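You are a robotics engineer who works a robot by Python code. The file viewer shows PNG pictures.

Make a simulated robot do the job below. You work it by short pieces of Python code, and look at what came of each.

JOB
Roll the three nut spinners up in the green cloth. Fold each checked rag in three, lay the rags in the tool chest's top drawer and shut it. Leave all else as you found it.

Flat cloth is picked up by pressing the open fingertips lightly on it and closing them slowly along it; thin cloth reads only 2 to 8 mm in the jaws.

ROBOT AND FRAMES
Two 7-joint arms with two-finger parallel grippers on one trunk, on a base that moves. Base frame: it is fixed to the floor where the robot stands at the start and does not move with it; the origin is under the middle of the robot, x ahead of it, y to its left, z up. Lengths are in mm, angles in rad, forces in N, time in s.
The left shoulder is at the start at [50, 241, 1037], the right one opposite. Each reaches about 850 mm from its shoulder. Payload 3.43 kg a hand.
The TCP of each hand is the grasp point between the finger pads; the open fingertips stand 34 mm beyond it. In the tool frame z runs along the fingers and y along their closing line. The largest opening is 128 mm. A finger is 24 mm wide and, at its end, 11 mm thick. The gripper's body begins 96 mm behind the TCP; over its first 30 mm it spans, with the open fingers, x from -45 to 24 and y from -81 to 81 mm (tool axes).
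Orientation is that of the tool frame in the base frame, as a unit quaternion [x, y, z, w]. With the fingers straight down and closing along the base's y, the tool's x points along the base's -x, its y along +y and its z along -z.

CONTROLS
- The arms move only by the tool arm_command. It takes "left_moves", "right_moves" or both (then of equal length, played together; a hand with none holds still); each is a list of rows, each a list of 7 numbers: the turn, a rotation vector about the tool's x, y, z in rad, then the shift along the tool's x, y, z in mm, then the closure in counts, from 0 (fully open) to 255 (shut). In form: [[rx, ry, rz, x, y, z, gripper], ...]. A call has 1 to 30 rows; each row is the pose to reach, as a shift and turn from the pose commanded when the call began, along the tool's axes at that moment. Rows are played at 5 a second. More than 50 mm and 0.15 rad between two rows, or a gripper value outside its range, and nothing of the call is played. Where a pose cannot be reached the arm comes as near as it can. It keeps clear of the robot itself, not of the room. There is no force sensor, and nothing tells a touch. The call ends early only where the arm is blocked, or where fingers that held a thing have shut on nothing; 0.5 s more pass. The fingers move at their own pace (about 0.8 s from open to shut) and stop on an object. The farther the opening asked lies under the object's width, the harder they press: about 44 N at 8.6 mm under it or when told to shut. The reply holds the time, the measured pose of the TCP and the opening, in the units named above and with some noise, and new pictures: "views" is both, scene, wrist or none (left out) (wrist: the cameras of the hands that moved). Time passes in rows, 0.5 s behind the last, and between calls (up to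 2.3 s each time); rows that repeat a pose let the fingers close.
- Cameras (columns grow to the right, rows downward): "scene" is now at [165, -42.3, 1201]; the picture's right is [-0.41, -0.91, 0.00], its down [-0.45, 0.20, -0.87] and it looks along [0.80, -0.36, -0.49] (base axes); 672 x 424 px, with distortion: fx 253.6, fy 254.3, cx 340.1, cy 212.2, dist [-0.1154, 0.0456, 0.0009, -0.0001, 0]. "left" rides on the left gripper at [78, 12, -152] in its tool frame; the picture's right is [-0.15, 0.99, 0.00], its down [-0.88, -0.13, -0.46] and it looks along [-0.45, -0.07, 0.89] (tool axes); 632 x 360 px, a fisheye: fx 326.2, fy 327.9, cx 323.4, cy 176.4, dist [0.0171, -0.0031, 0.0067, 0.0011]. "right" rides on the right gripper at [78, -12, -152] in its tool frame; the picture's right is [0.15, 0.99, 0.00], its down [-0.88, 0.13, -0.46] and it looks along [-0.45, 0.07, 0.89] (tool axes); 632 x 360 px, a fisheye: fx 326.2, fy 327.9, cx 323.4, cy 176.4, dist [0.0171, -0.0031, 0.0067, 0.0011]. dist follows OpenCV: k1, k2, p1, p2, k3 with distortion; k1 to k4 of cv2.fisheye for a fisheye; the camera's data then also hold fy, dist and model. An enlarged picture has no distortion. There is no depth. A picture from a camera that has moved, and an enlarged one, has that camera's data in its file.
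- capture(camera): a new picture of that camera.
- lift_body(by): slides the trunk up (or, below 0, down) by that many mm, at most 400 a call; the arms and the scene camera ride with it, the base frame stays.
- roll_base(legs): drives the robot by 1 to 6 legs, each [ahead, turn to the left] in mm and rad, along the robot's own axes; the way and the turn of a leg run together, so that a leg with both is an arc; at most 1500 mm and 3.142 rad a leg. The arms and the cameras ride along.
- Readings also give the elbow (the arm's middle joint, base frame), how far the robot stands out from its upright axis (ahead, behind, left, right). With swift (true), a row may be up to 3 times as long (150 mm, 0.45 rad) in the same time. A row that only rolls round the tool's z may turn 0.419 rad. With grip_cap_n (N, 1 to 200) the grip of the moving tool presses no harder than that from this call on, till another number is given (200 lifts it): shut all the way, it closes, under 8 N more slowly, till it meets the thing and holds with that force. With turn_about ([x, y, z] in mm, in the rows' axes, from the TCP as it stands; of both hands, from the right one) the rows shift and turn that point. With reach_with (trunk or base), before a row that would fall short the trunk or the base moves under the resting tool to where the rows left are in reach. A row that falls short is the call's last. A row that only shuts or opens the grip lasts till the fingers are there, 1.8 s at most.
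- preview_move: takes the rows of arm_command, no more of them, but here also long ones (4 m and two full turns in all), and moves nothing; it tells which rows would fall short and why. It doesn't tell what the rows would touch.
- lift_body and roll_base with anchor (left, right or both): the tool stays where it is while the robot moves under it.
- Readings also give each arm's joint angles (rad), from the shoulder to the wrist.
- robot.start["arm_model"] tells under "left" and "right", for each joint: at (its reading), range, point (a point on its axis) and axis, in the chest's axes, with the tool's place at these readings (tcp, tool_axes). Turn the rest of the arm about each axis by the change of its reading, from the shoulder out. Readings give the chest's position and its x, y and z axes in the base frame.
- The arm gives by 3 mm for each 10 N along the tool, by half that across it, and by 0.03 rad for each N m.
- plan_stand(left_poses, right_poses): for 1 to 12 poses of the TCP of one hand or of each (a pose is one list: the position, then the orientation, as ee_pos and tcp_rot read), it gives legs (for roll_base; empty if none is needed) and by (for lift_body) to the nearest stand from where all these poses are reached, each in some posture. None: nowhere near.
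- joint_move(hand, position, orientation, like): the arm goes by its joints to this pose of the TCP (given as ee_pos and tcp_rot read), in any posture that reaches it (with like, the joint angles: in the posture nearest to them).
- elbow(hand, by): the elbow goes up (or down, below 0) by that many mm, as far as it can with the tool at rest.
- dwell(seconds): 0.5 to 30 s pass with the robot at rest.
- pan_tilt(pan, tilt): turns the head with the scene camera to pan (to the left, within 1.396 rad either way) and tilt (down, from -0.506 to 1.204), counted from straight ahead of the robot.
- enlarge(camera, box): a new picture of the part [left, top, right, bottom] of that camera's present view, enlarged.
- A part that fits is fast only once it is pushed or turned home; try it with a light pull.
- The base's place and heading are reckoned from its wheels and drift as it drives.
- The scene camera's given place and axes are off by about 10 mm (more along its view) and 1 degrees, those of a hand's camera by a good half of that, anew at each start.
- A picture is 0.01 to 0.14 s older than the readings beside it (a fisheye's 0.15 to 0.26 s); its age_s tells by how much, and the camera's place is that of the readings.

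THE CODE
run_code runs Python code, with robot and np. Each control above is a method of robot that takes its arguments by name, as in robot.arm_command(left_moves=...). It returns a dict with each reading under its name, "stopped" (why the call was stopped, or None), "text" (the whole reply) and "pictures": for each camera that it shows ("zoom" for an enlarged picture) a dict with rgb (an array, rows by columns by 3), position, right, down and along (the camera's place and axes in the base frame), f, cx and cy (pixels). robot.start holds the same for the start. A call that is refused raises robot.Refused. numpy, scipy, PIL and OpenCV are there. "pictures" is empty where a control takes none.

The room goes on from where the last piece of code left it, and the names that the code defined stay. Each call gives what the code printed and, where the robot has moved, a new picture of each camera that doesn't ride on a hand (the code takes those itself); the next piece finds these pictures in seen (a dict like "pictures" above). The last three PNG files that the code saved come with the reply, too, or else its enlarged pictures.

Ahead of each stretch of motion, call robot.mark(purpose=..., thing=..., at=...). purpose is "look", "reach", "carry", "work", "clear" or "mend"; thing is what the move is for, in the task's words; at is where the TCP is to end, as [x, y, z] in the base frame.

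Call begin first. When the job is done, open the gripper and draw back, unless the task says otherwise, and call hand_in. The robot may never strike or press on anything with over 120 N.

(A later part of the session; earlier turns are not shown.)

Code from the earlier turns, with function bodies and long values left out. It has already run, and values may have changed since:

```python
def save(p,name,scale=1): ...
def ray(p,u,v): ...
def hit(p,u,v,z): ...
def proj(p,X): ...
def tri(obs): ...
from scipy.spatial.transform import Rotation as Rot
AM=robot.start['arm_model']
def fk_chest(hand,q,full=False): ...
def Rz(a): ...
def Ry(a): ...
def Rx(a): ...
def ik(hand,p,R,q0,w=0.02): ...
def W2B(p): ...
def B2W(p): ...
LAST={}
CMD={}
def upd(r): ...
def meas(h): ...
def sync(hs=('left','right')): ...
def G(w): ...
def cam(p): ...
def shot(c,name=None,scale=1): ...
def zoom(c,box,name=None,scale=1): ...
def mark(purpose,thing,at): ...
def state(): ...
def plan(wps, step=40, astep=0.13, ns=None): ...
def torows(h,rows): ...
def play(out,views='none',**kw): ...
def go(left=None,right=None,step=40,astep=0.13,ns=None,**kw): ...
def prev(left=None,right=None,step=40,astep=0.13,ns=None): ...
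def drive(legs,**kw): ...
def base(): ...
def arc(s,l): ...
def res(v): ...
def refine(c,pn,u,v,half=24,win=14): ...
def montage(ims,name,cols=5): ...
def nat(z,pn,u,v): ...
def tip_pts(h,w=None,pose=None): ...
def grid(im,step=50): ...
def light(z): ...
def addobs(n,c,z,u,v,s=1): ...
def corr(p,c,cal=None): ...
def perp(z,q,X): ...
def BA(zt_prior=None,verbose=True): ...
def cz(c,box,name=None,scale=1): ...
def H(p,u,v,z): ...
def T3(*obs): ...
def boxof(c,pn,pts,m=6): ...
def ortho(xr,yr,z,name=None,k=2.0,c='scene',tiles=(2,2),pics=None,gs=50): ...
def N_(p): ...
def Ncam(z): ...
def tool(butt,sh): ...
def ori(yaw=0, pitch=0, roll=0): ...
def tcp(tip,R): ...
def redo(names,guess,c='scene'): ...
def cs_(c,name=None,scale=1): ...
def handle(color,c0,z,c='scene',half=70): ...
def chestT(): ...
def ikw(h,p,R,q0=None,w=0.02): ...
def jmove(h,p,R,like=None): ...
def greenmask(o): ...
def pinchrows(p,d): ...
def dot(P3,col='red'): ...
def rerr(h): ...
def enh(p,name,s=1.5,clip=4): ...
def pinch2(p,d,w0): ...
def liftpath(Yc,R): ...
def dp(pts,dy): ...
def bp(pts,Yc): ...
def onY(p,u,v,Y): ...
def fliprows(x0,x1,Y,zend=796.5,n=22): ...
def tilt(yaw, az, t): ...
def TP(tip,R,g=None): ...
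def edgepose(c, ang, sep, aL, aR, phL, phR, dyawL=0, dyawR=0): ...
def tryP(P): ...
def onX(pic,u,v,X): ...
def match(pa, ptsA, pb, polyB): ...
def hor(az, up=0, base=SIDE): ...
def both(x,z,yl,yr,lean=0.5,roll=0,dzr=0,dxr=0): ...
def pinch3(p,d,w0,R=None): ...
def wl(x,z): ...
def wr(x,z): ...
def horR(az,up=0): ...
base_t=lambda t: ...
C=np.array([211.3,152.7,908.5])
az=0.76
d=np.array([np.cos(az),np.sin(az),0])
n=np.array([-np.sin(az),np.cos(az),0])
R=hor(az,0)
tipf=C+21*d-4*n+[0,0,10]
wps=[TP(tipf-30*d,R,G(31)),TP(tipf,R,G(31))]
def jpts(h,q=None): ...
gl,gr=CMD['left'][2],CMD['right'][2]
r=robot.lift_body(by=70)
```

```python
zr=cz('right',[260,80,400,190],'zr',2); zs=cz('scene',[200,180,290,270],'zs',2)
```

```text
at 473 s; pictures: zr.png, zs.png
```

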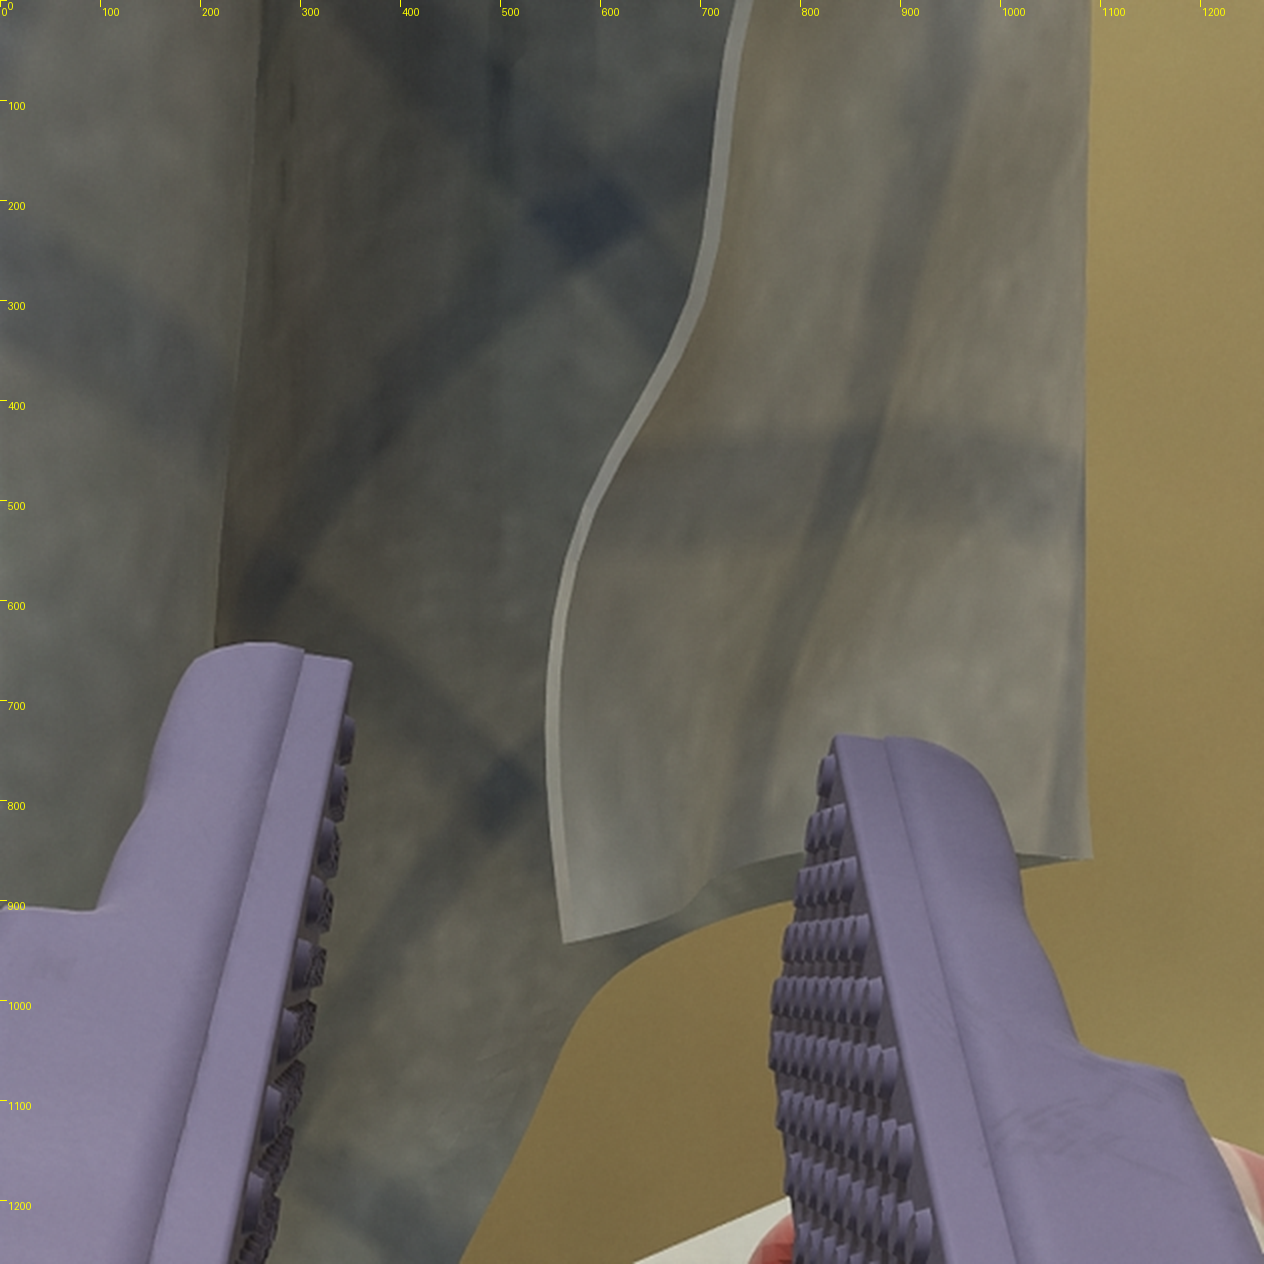

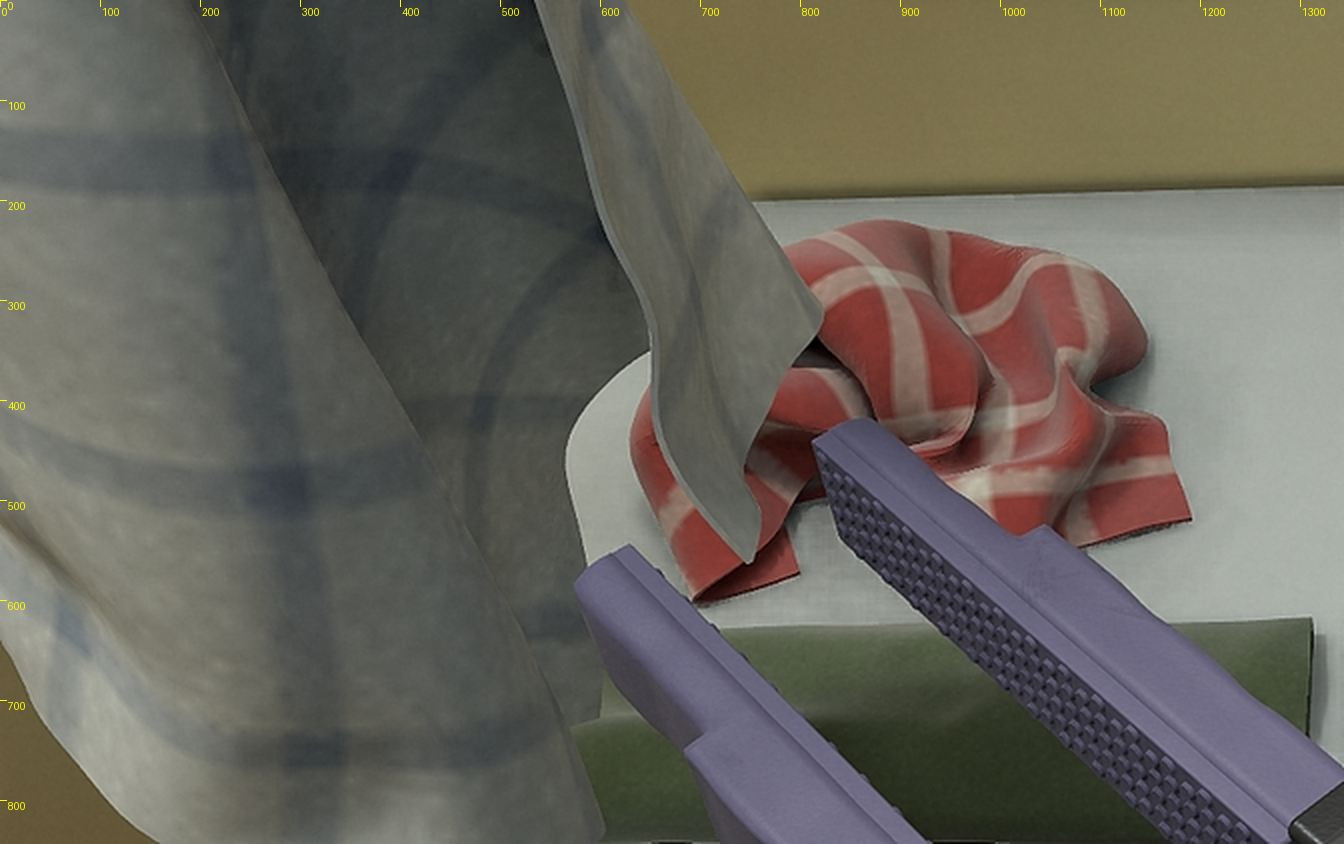

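```python
C,e=T3((zr,565,942),(zs,750,563)); print(C,e)
CMD['right']=(CMD['right'][0],CMD['right'][1],G(31))
tipf=C+21*d-3*n+[0,0,10]; print(tipf, CMD['right'][0]+34*CMD['right'][1][:,2])
wps=[TP(tipf,R,G(31))]
r=prev(right=wps,step=25)
if 'every row' in r['text'] and e[0]<3:
    mark('reach','white checked rag, second corner',tcp(tipf,R))
    go(right=wps+[(None,None,255)],step=15)
    state()
    zr=cz('right',[230,50,430,220],'zr',1.5); zs=cz('scene',[180,160,310,290],'zs',1.5)
```

```text
[211.38 148.15 980.13] [0.6, 0.6]
[228.67 160.44 990.13] [210.86 148.07 984.43]
1 rows: every row is in reach
NOTE ["right joints allow a turn about the tool's z of: [0.524, -2.443]"]
left [ 231.35  198.73 1212.8 ] cmd-d [-0.31  0.07  1.2 ] rot err 0.002 w 1.9 q [2.609, 0.023, -2.347, 1.129, -0.922, 2.009, 0.035] elb [  -4.  243. 1366.]
right [203.83 136.83 990.7 ] cmd-d [-0.19 -0.18  0.57] rot err 0.006 w 1.9 q [0.356, 0.134, -0.976, 2.19, -0.222, -0.789, -2.613] elb [ -56. -257.  820.]
robot [-227.31    7.09] hd -0.004 chest [-224.42    9.3  1105.9 ] t 474.2 stopped None
at 475 s; pictures: scene, zr.png, zs.png
```

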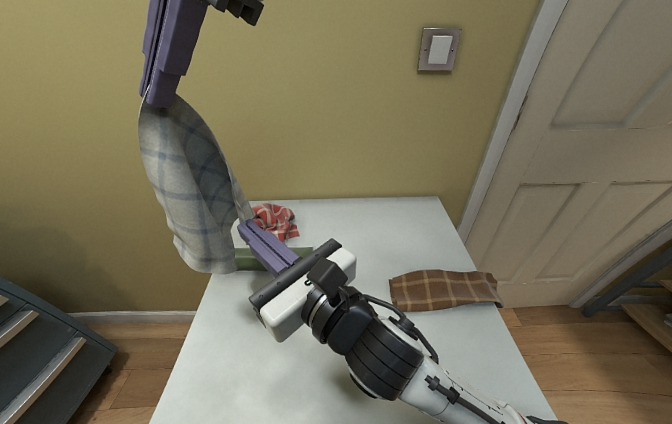

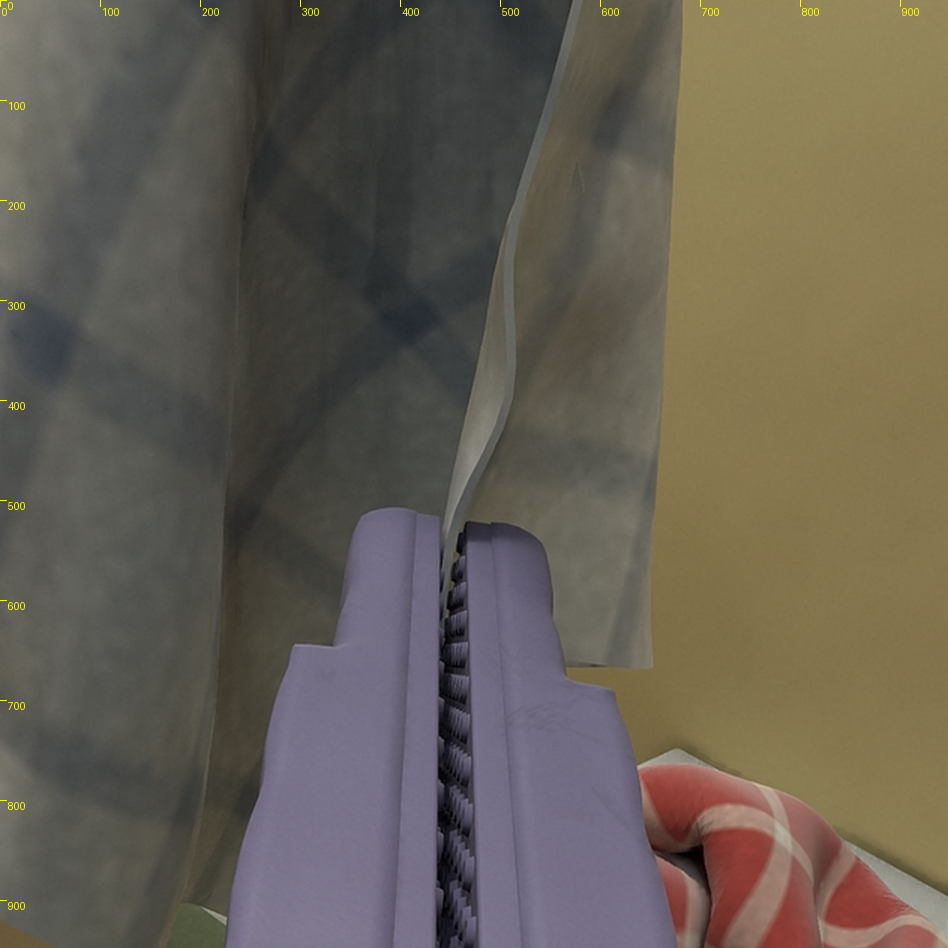

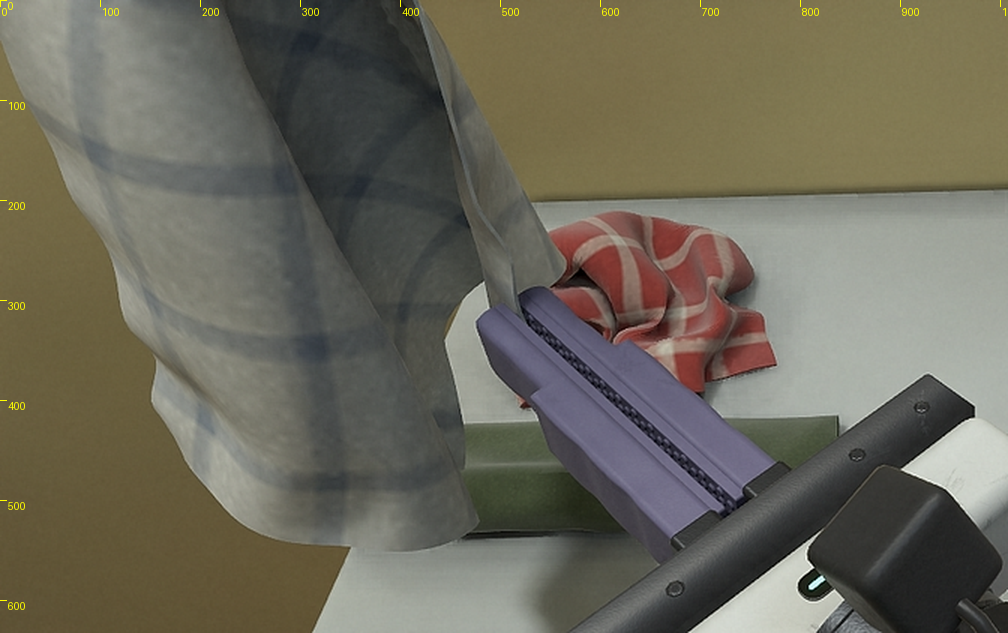

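```python
from scipy.spatial.transform import Slerp
def tipof(h): return CMD[h][0]+34*CMD[h][1][:,2]
def slerp(Ra,Rb,t): return Slerp([0,1],Rot.from_matrix([Ra,Rb]))([t]).as_matrix()[0]
print(tipof('left'),CMD['left'][1].round(2)); print(tipof('right'),CMD['right'][1].round(2))
tl,tr=tipof('left'),tipof('right'); Rl0,Rr0=CMD['left'][1],CMD['right'][1]
Rl1,Rr1=ori(np.pi/2,-0.5),ori(-np.pi/2,-0.5)
print(Rl1.round(2),Rr1.round(2))
el,er=np.array([215,263,1075.]),np.array([215,63,1075.])
Lw=[];Rw=[]
for t in (0.33,0.66,1):
    a=tl+(el-tl)*t; b=tr+(er-tr)*t
    b=b+np.array([0,-22,0])*np.sin(np.pi*t)
    Lw.append(TP(a,slerp(Rl0,Rl1,t))); Rw.append(TP(b,slerp(Rr0,Rr1,t))); print(a,b,np.linalg.norm(a-b))
r=prev(left=Lw,right=Rw,step=30,astep=0.1)
```

```text
[ 231.77  218.93 1184.3 ] [[ 0.87 -0.5   0.  ]
 [-0.4  -0.7   0.6 ]
 [-0.29 -0.52 -0.8 ]]
[228.67 160.44 990.13] [[ 0.    0.69  0.72]
 [ 0.   -0.72  0.69]
 [ 1.    0.   -0.  ]]
[[-0.   -1.   -0.  ]
 [-0.88  0.   -0.48]
 [ 0.48  0.   -0.88]] [[-0.    1.   -0.  ]
 [ 0.88  0.    0.48]
 [ 0.48  0.   -0.88]]
[ 226.24  233.47 1148.23] [ 224.16  109.35 1018.14] 179.8238672855688
[ 220.7   248.02 1112.16] [ 219.65   76.85 1046.14] 183.459230092082
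[ 215.  263. 1075.] [ 215.   63. 1075.] 200.0
16 rows: every row is in reach
at 475 s; pictures: scene
```

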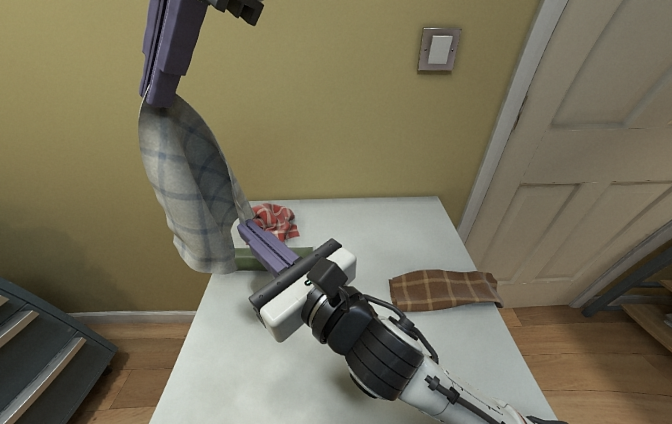

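```python
mark('work','white checked rag, spread between both hands',Rw[-1][0])
go(left=Lw,right=Rw,step=30,astep=0.1); state()
```

```text
NOTE ["left joints allow a turn about the tool's z of: [2.094, -4.189]", "right joints allow a turn about the tool's z of: [4.189, -2.618]"]
left [ 214.54  279.62 1106.3 ] cmd-d [-0.46  0.32  1.46] rot err 0.003 w 1.9 q [2.379, 1.042, -2.016, 1.555, -0.747, 1.599, -1.025] elb [ -48.  509. 1225.]
right [ 214.77   46.68 1105.7 ] cmd-d [-0.23 -0.02  0.86] rot err 0.004 w 1.9 q [2.512, 0.23, -2.224, 1.51, -0.262, 1.042, -0.824] elb [  14. -288. 1346.]
robot [-227.31    7.09] hd -0.004 chest [-224.43    9.4  1106.3 ] t 480.4 stopped None
at 481 s; pictures: scene
```

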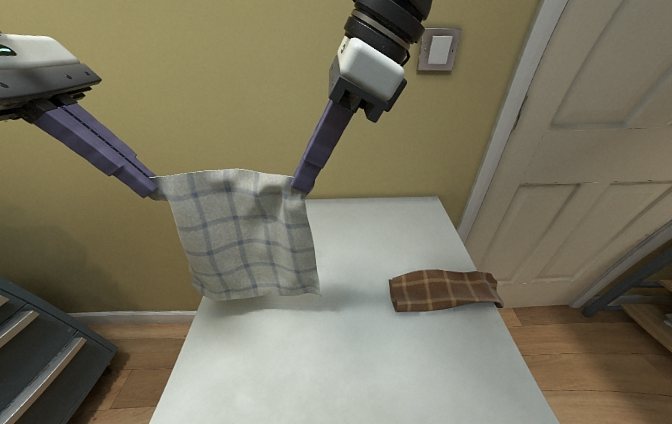

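```python
a=cs_('scene','a',2); b=cs_('right','b',1.5); c=cs_('left','c',1.5)
```

```text
at 482 s; pictures: a.png, b.png, c.png
```

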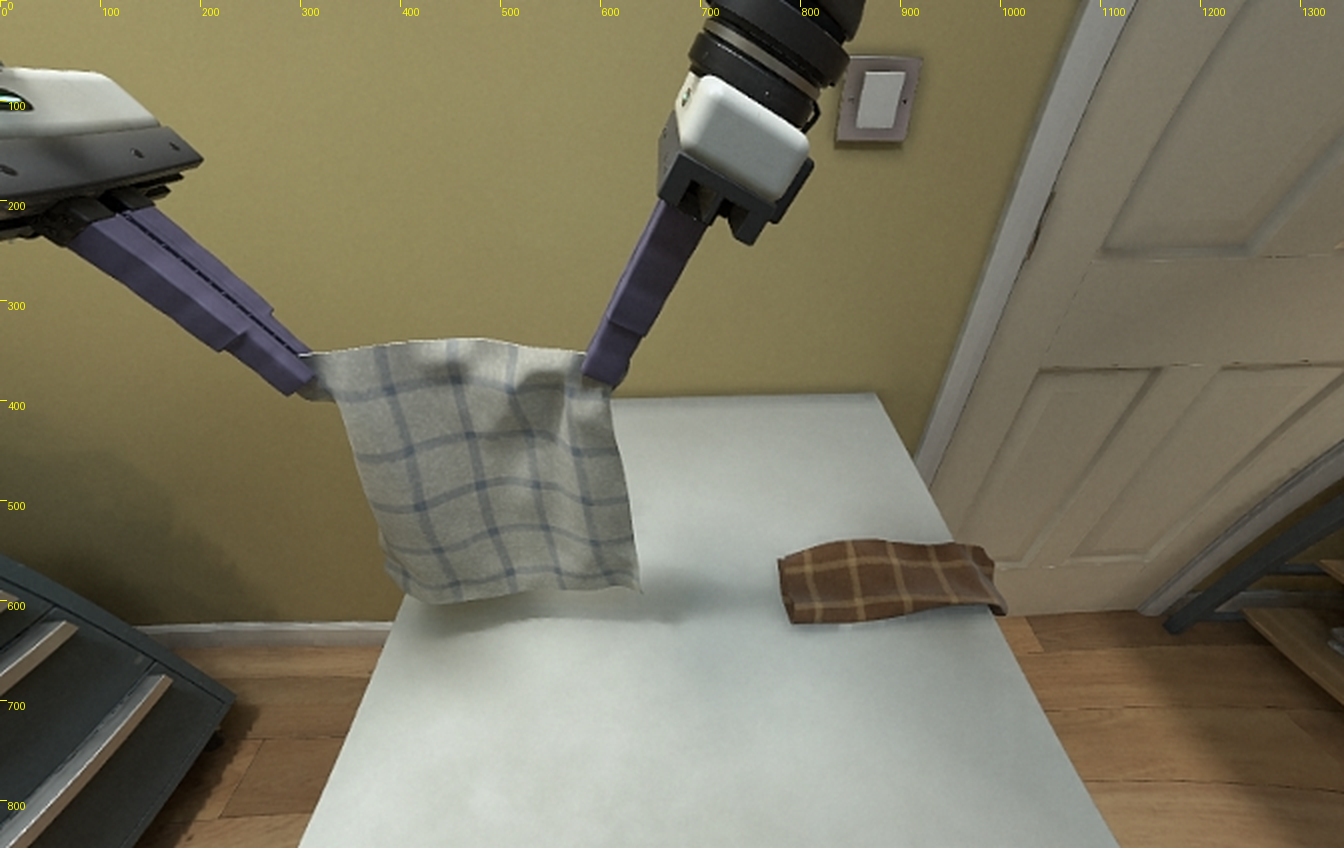

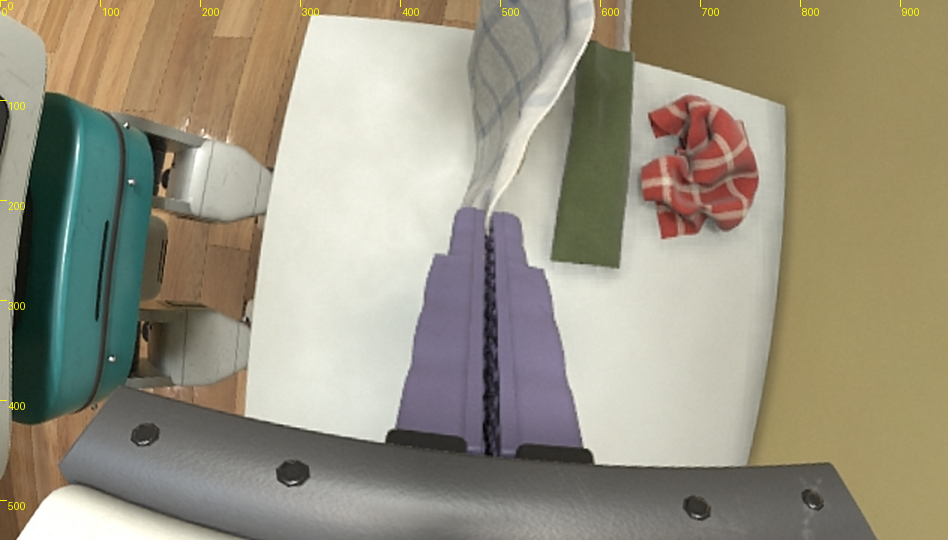

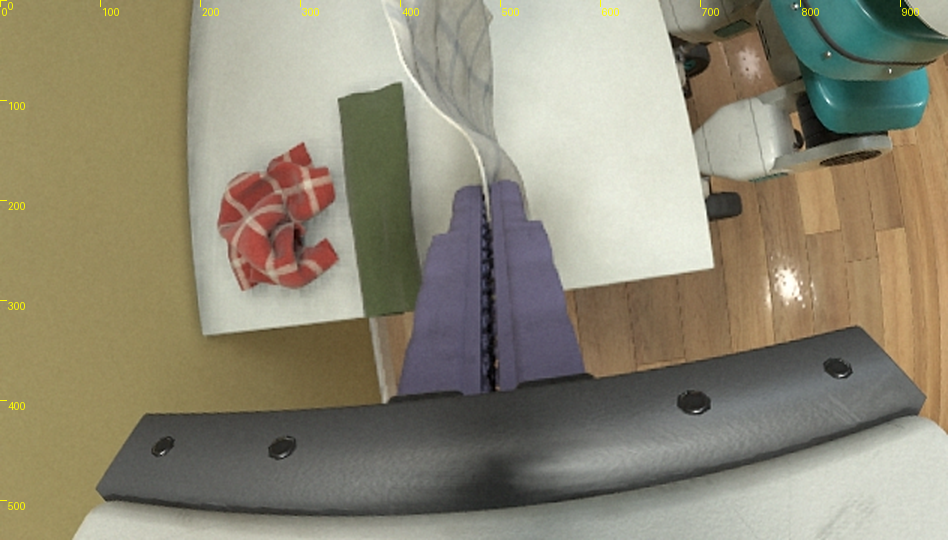

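```python
zs=cz('scene',[130,155,340,315],'zs',2); zl=cz('left',[240,0,400,170],'zl',1.5); zr=cz('right',[280,0,440,170],'zr',1.5)
```

```text
at 482 s; pictures: zs.png, zl.png, zr.png
```

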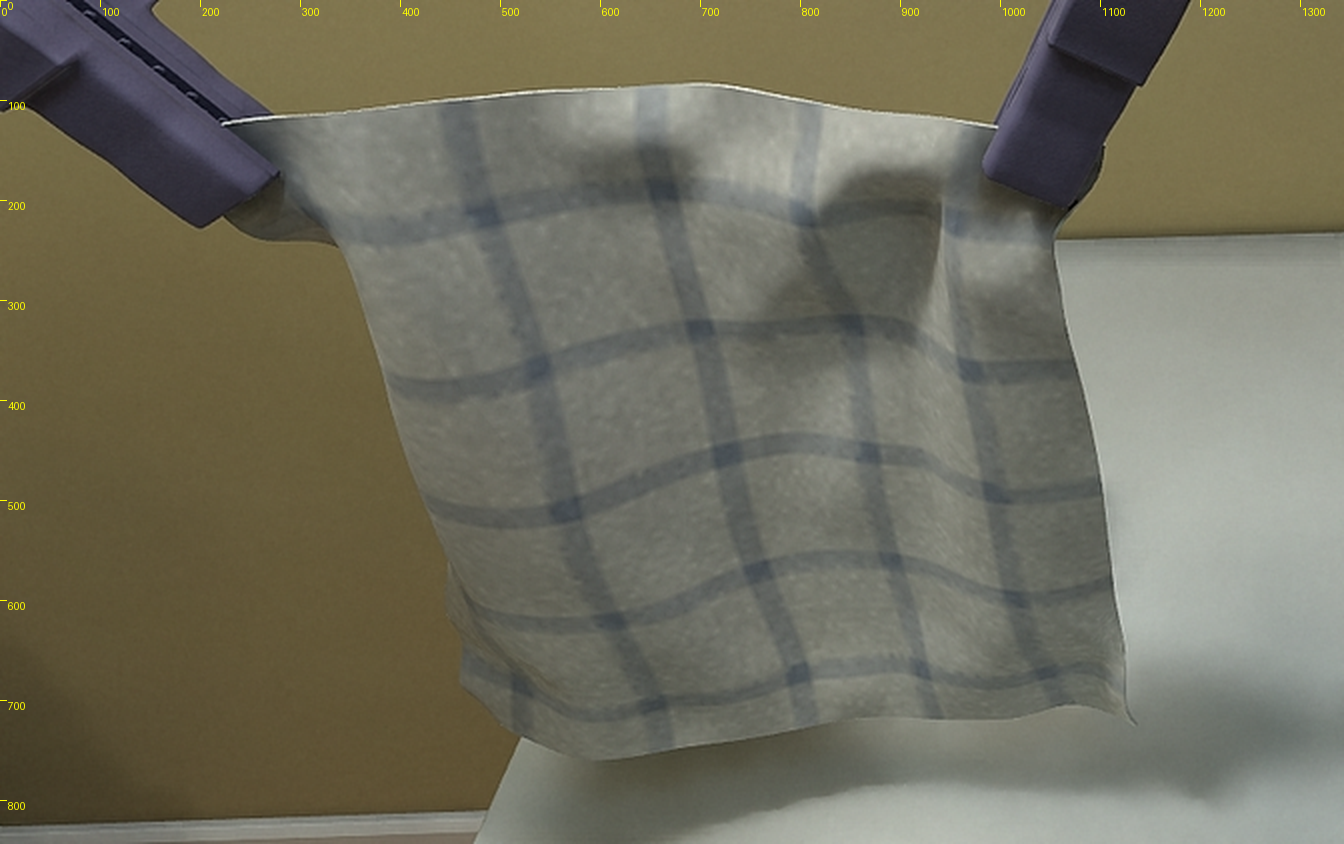

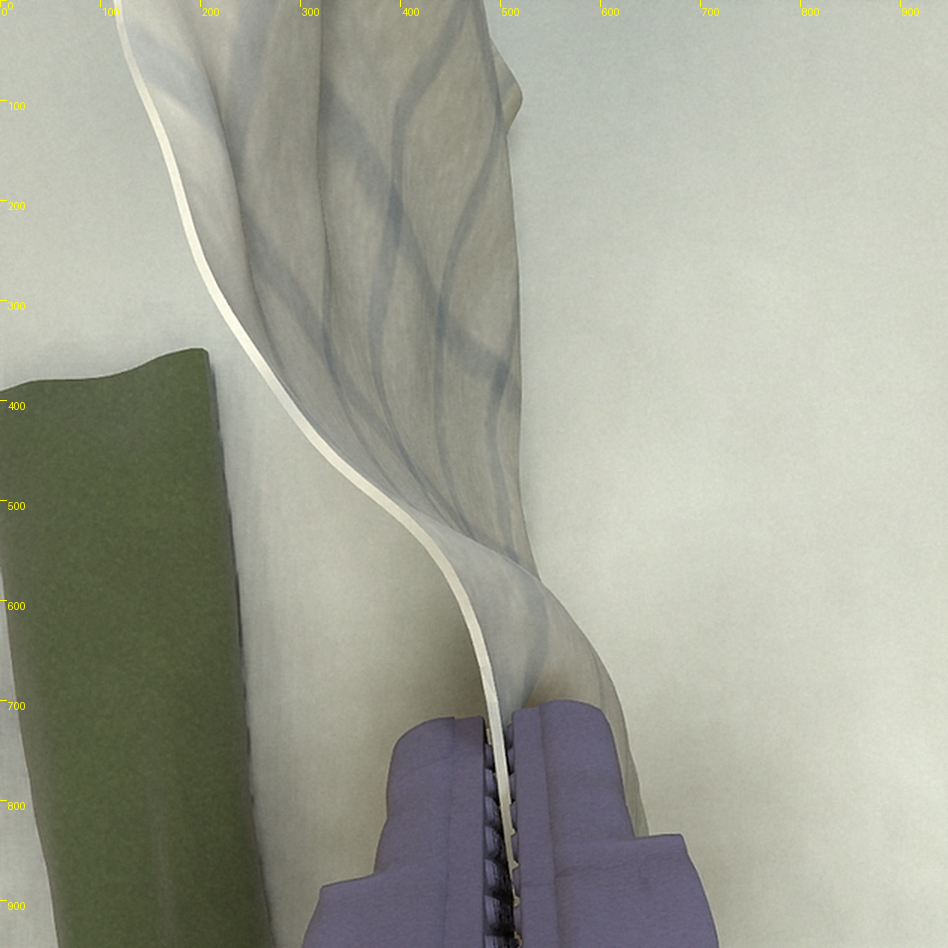

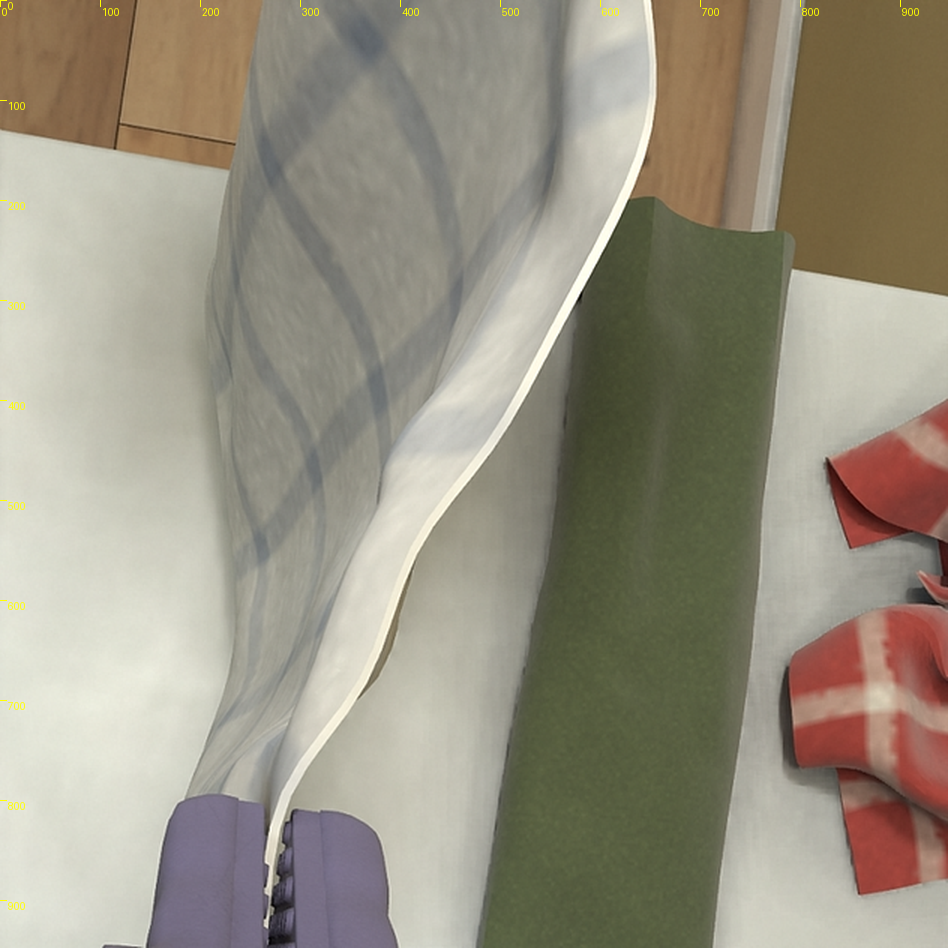

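```python
print(onX(zs,1135,722,205),onX(zs,600,760,195),onX(zs,1000,128,215),onX(zs,222,124,215))
l,r_=both(212,1050,272,54)
mark('work','white checked rag, lay and fold in three',r_[0])
go(left=[l],right=[r_],step=12); state()
```

```text
[205.    49.09 834.55] [195.   244.76 836.9 ] [ 215.     70.32 1088.82] [ 215.    262.59 1094.86]
NOTE ["left joints allow a turn about the tool's z of: [2.094, -4.189]", "right joints allow a turn about the tool's z of: [4.189, -2.618]"]
left [ 211.59  288.56 1081.2 ] cmd-d [-0.41  0.26  1.36] rot err 0.003 w 1.9 q [2.351, 1.094, -2.026, 1.607, -0.785, 1.567, -1.042] elb [ -54.  517. 1211.]
right [ 211.48   37.79 1080.9 ] cmd-d [-0.52  0.09  1.06] rot err 0.003 w 1.9 q [2.496, 0.265, -2.243, 1.593, -0.291, 0.97, -0.829] elb [  17. -299. 1341.]
robot [-227.31    7.09] hd -0.004 chest [-224.53    9.39 1106.3 ] t 483.1 stopped None
at 483 s; pictures: scene
```

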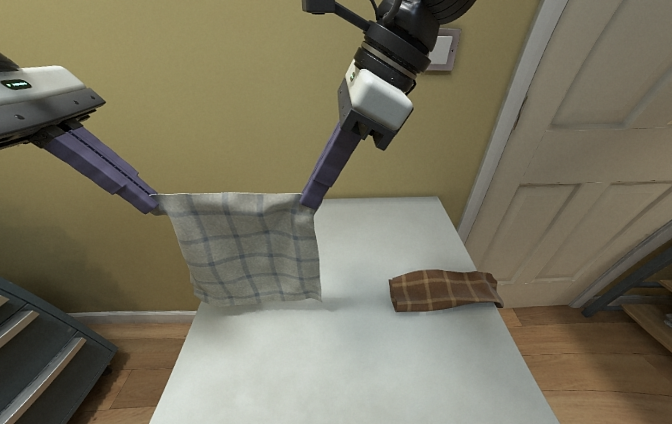

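```python
zs=cz('scene',[130,170,345,330],'zs',2); zl=cz('left',[240,0,400,170],'zl',1.5); zr=cz('right',[270,0,430,170],'zr',1.5)
```

```text
at 483 s; pictures: zs.png, zl.png, zr.png
```

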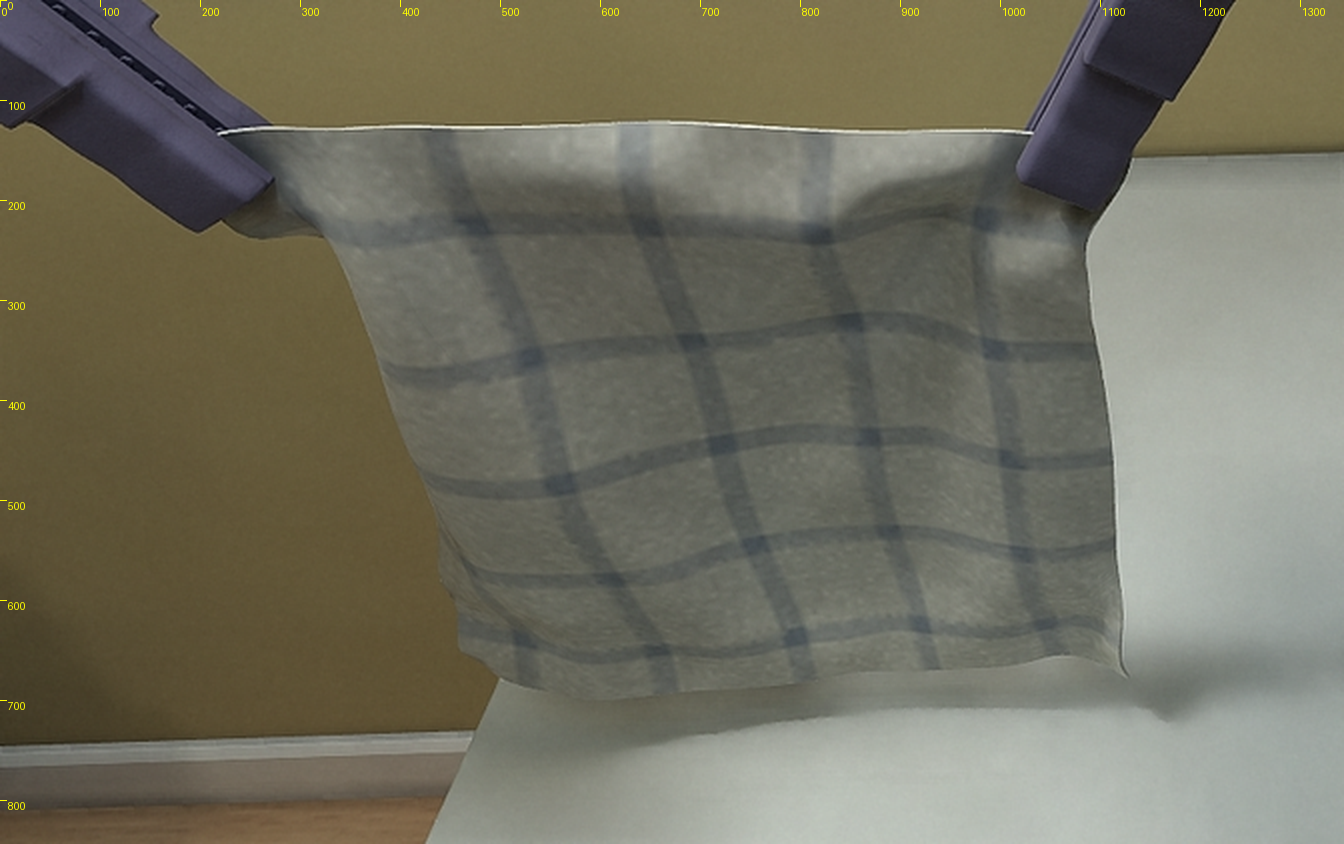

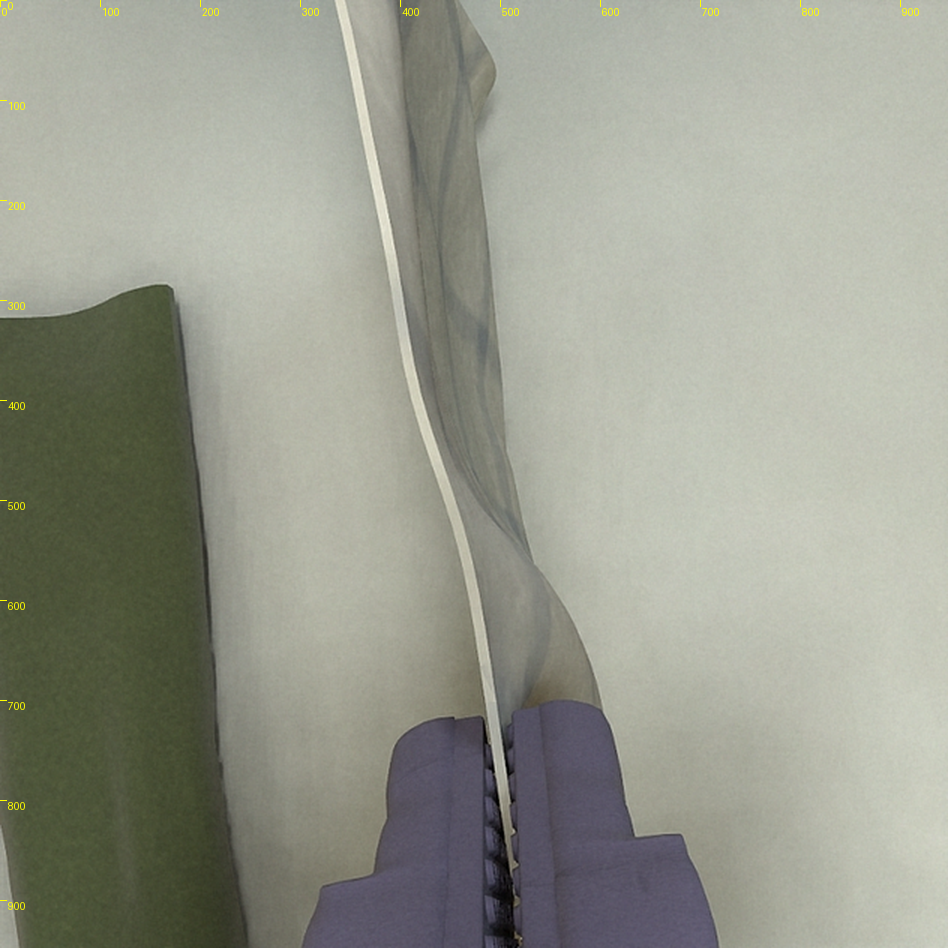

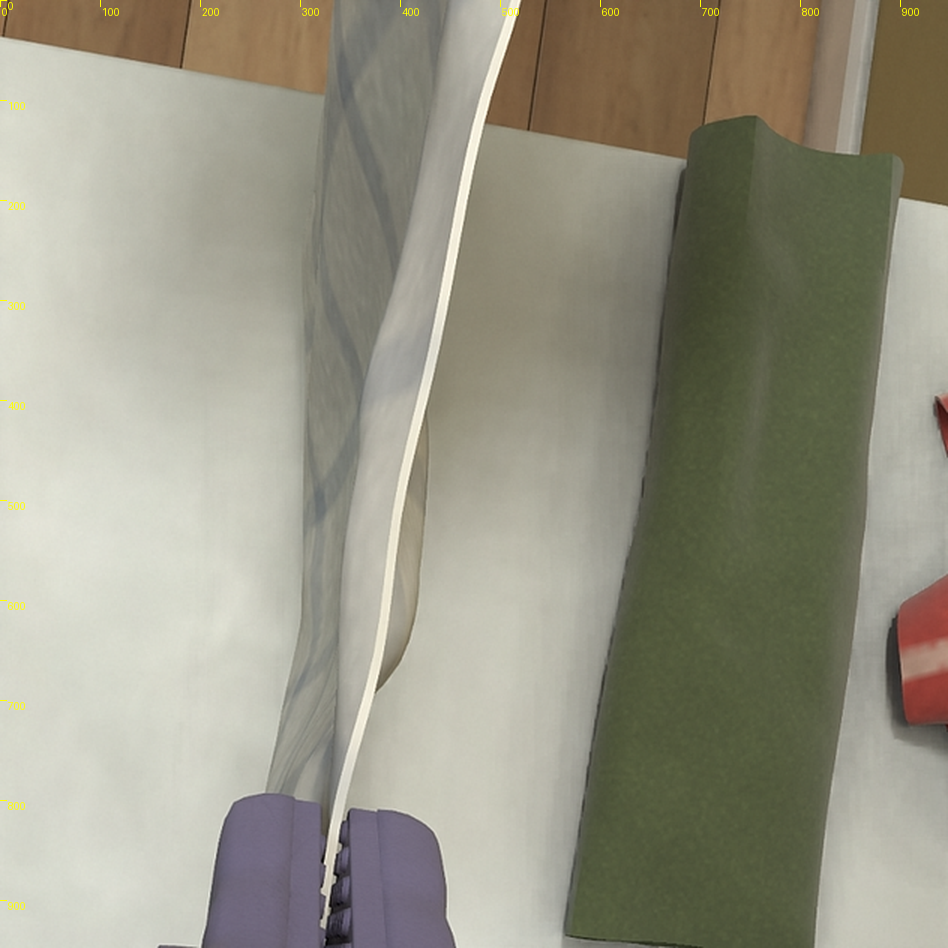

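```python
path=[(190,1027),(150,1006),(105,980),(62,948)]
W_=[both(x,z,272,54) for x,z in path]
r=prev(left=[w[0] for w in W_],right=[w[1] for w in W_],step=20)
if 'every row' in r['text']:
    mark('work','white checked rag, lay the first third',W_[-1][1][0])
    go(left=[w[0] for w in W_],right=[w[1] for w in W_],step=20); state()
    a=cs_('scene','a',2); b=cs_('right','b',1.5); c=cs_('left','c',1.5)
```

```text
11 rows: every row is in reach
NOTE ["left joints allow a turn about the tool's z of: [2.094, -3.84]", "right joints allow a turn about the tool's z of: [4.538, -3.142]"]
left [ 61.24 288.02 979.6 ] cmd-d [-0.76 -0.28  1.76] rot err 0.004 w 1.9 q [2.389, 1.667, -2.035, 2.283, -1.005, 1.56, -0.846] elb [-174.  561. 1092.]
right [ 61.88  37.63 978.9 ] cmd-d [-0.12 -0.07  1.06] rot err 0.003 w 1.9 q [2.639, 0.279, -2.269, 2.267, -0.41, 0.419, -0.557] elb [ -18. -304. 1365.]
robot [-227.31    7.09] hd -0.004 chest [-224.42    9.3  1106.5 ] t 486.1 stopped None
at 487 s; pictures: scene, a.png, b.png, c.png
```

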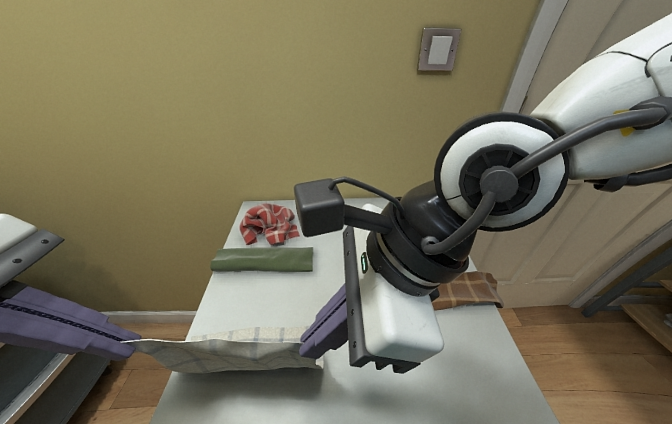

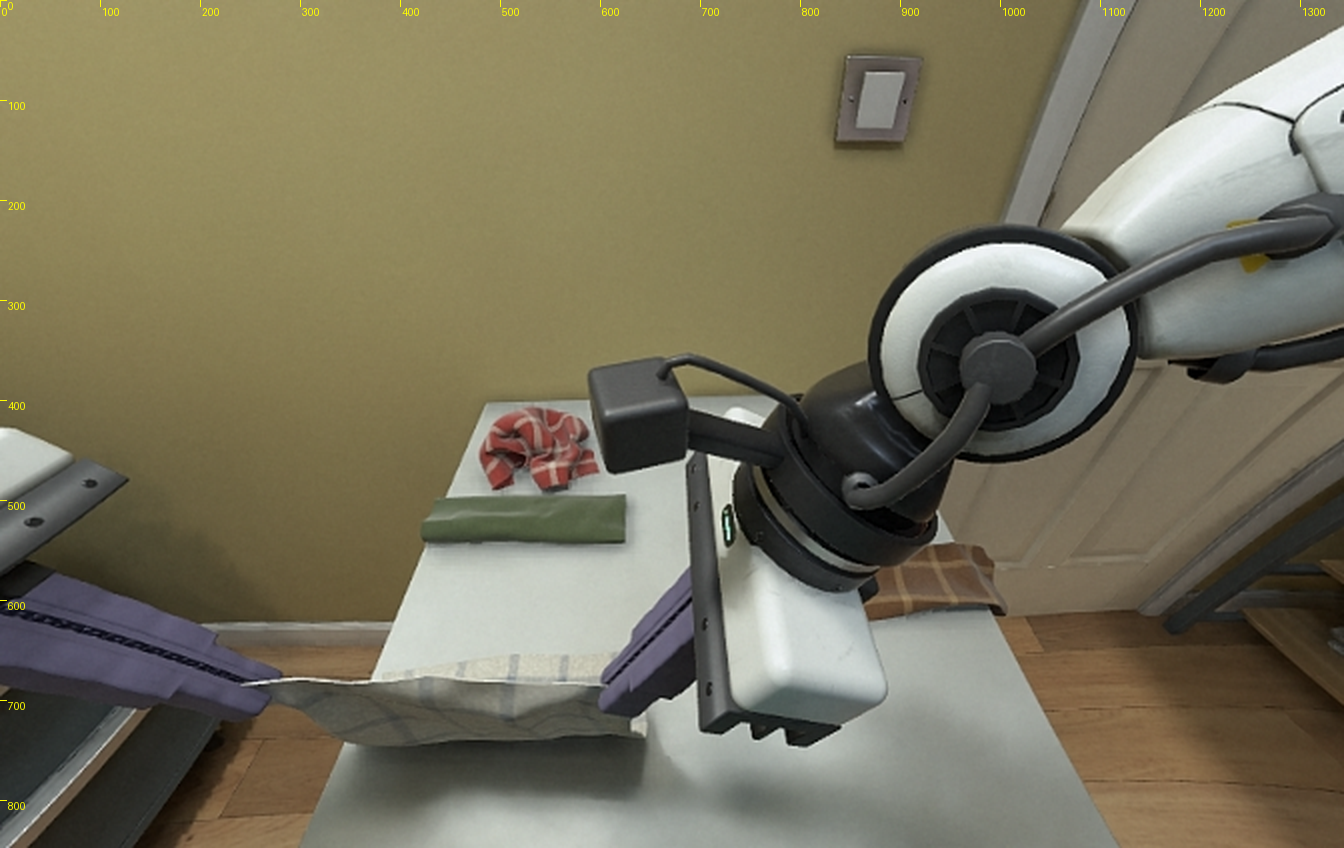

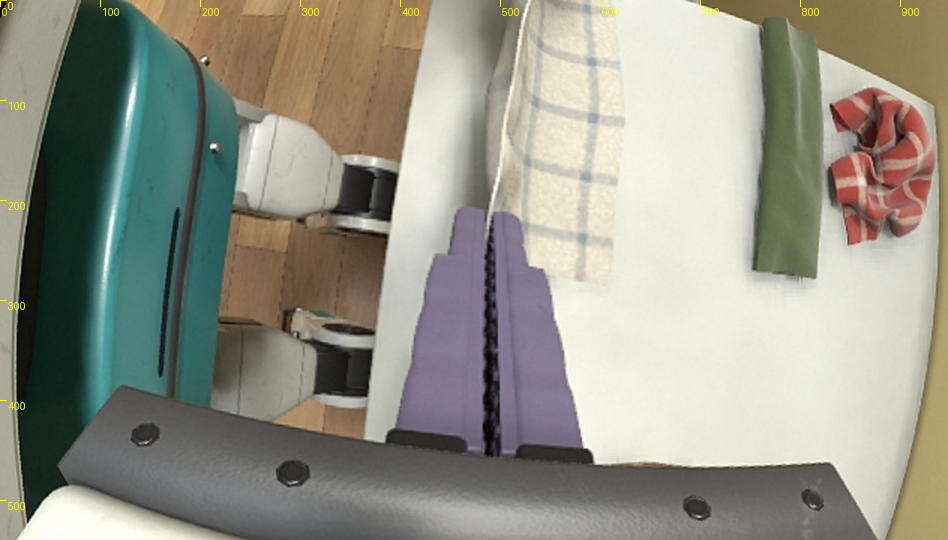

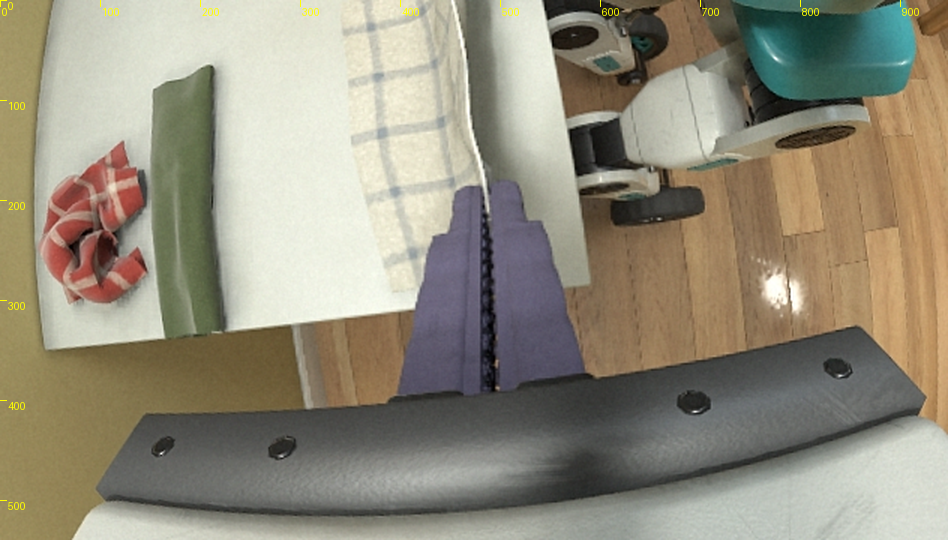

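```python
for u,v in [(610,282),(614,185),(623,120),(620,60),(615,5)]: print('R',H(b,u,v,781).round())
for u,v in [(392,290),(383,262),(365,200),(350,140),(345,30)]: print('L',H(c,u,v,781).round())
zl=cz('left',[210,0,360,220],'zl',1.5); zr=cz('right',[300,0,450,220],'zr',1.5); zs=cz('scene',[110,300,340,400],'zs',2)
```

```text
R [171.  50. 781.]
R [166. 125. 781.]
R [168. 180. 781.]
R [162. 233. 781.]
R [155. 287. 781.]
L [152. 299. 781.]
L [156. 277. 781.]
L [164. 228. 781.]
L [172. 178. 781.]
L [169.  78. 781.]
at 487 s; pictures: zl.png, zr.png, zs.png
```

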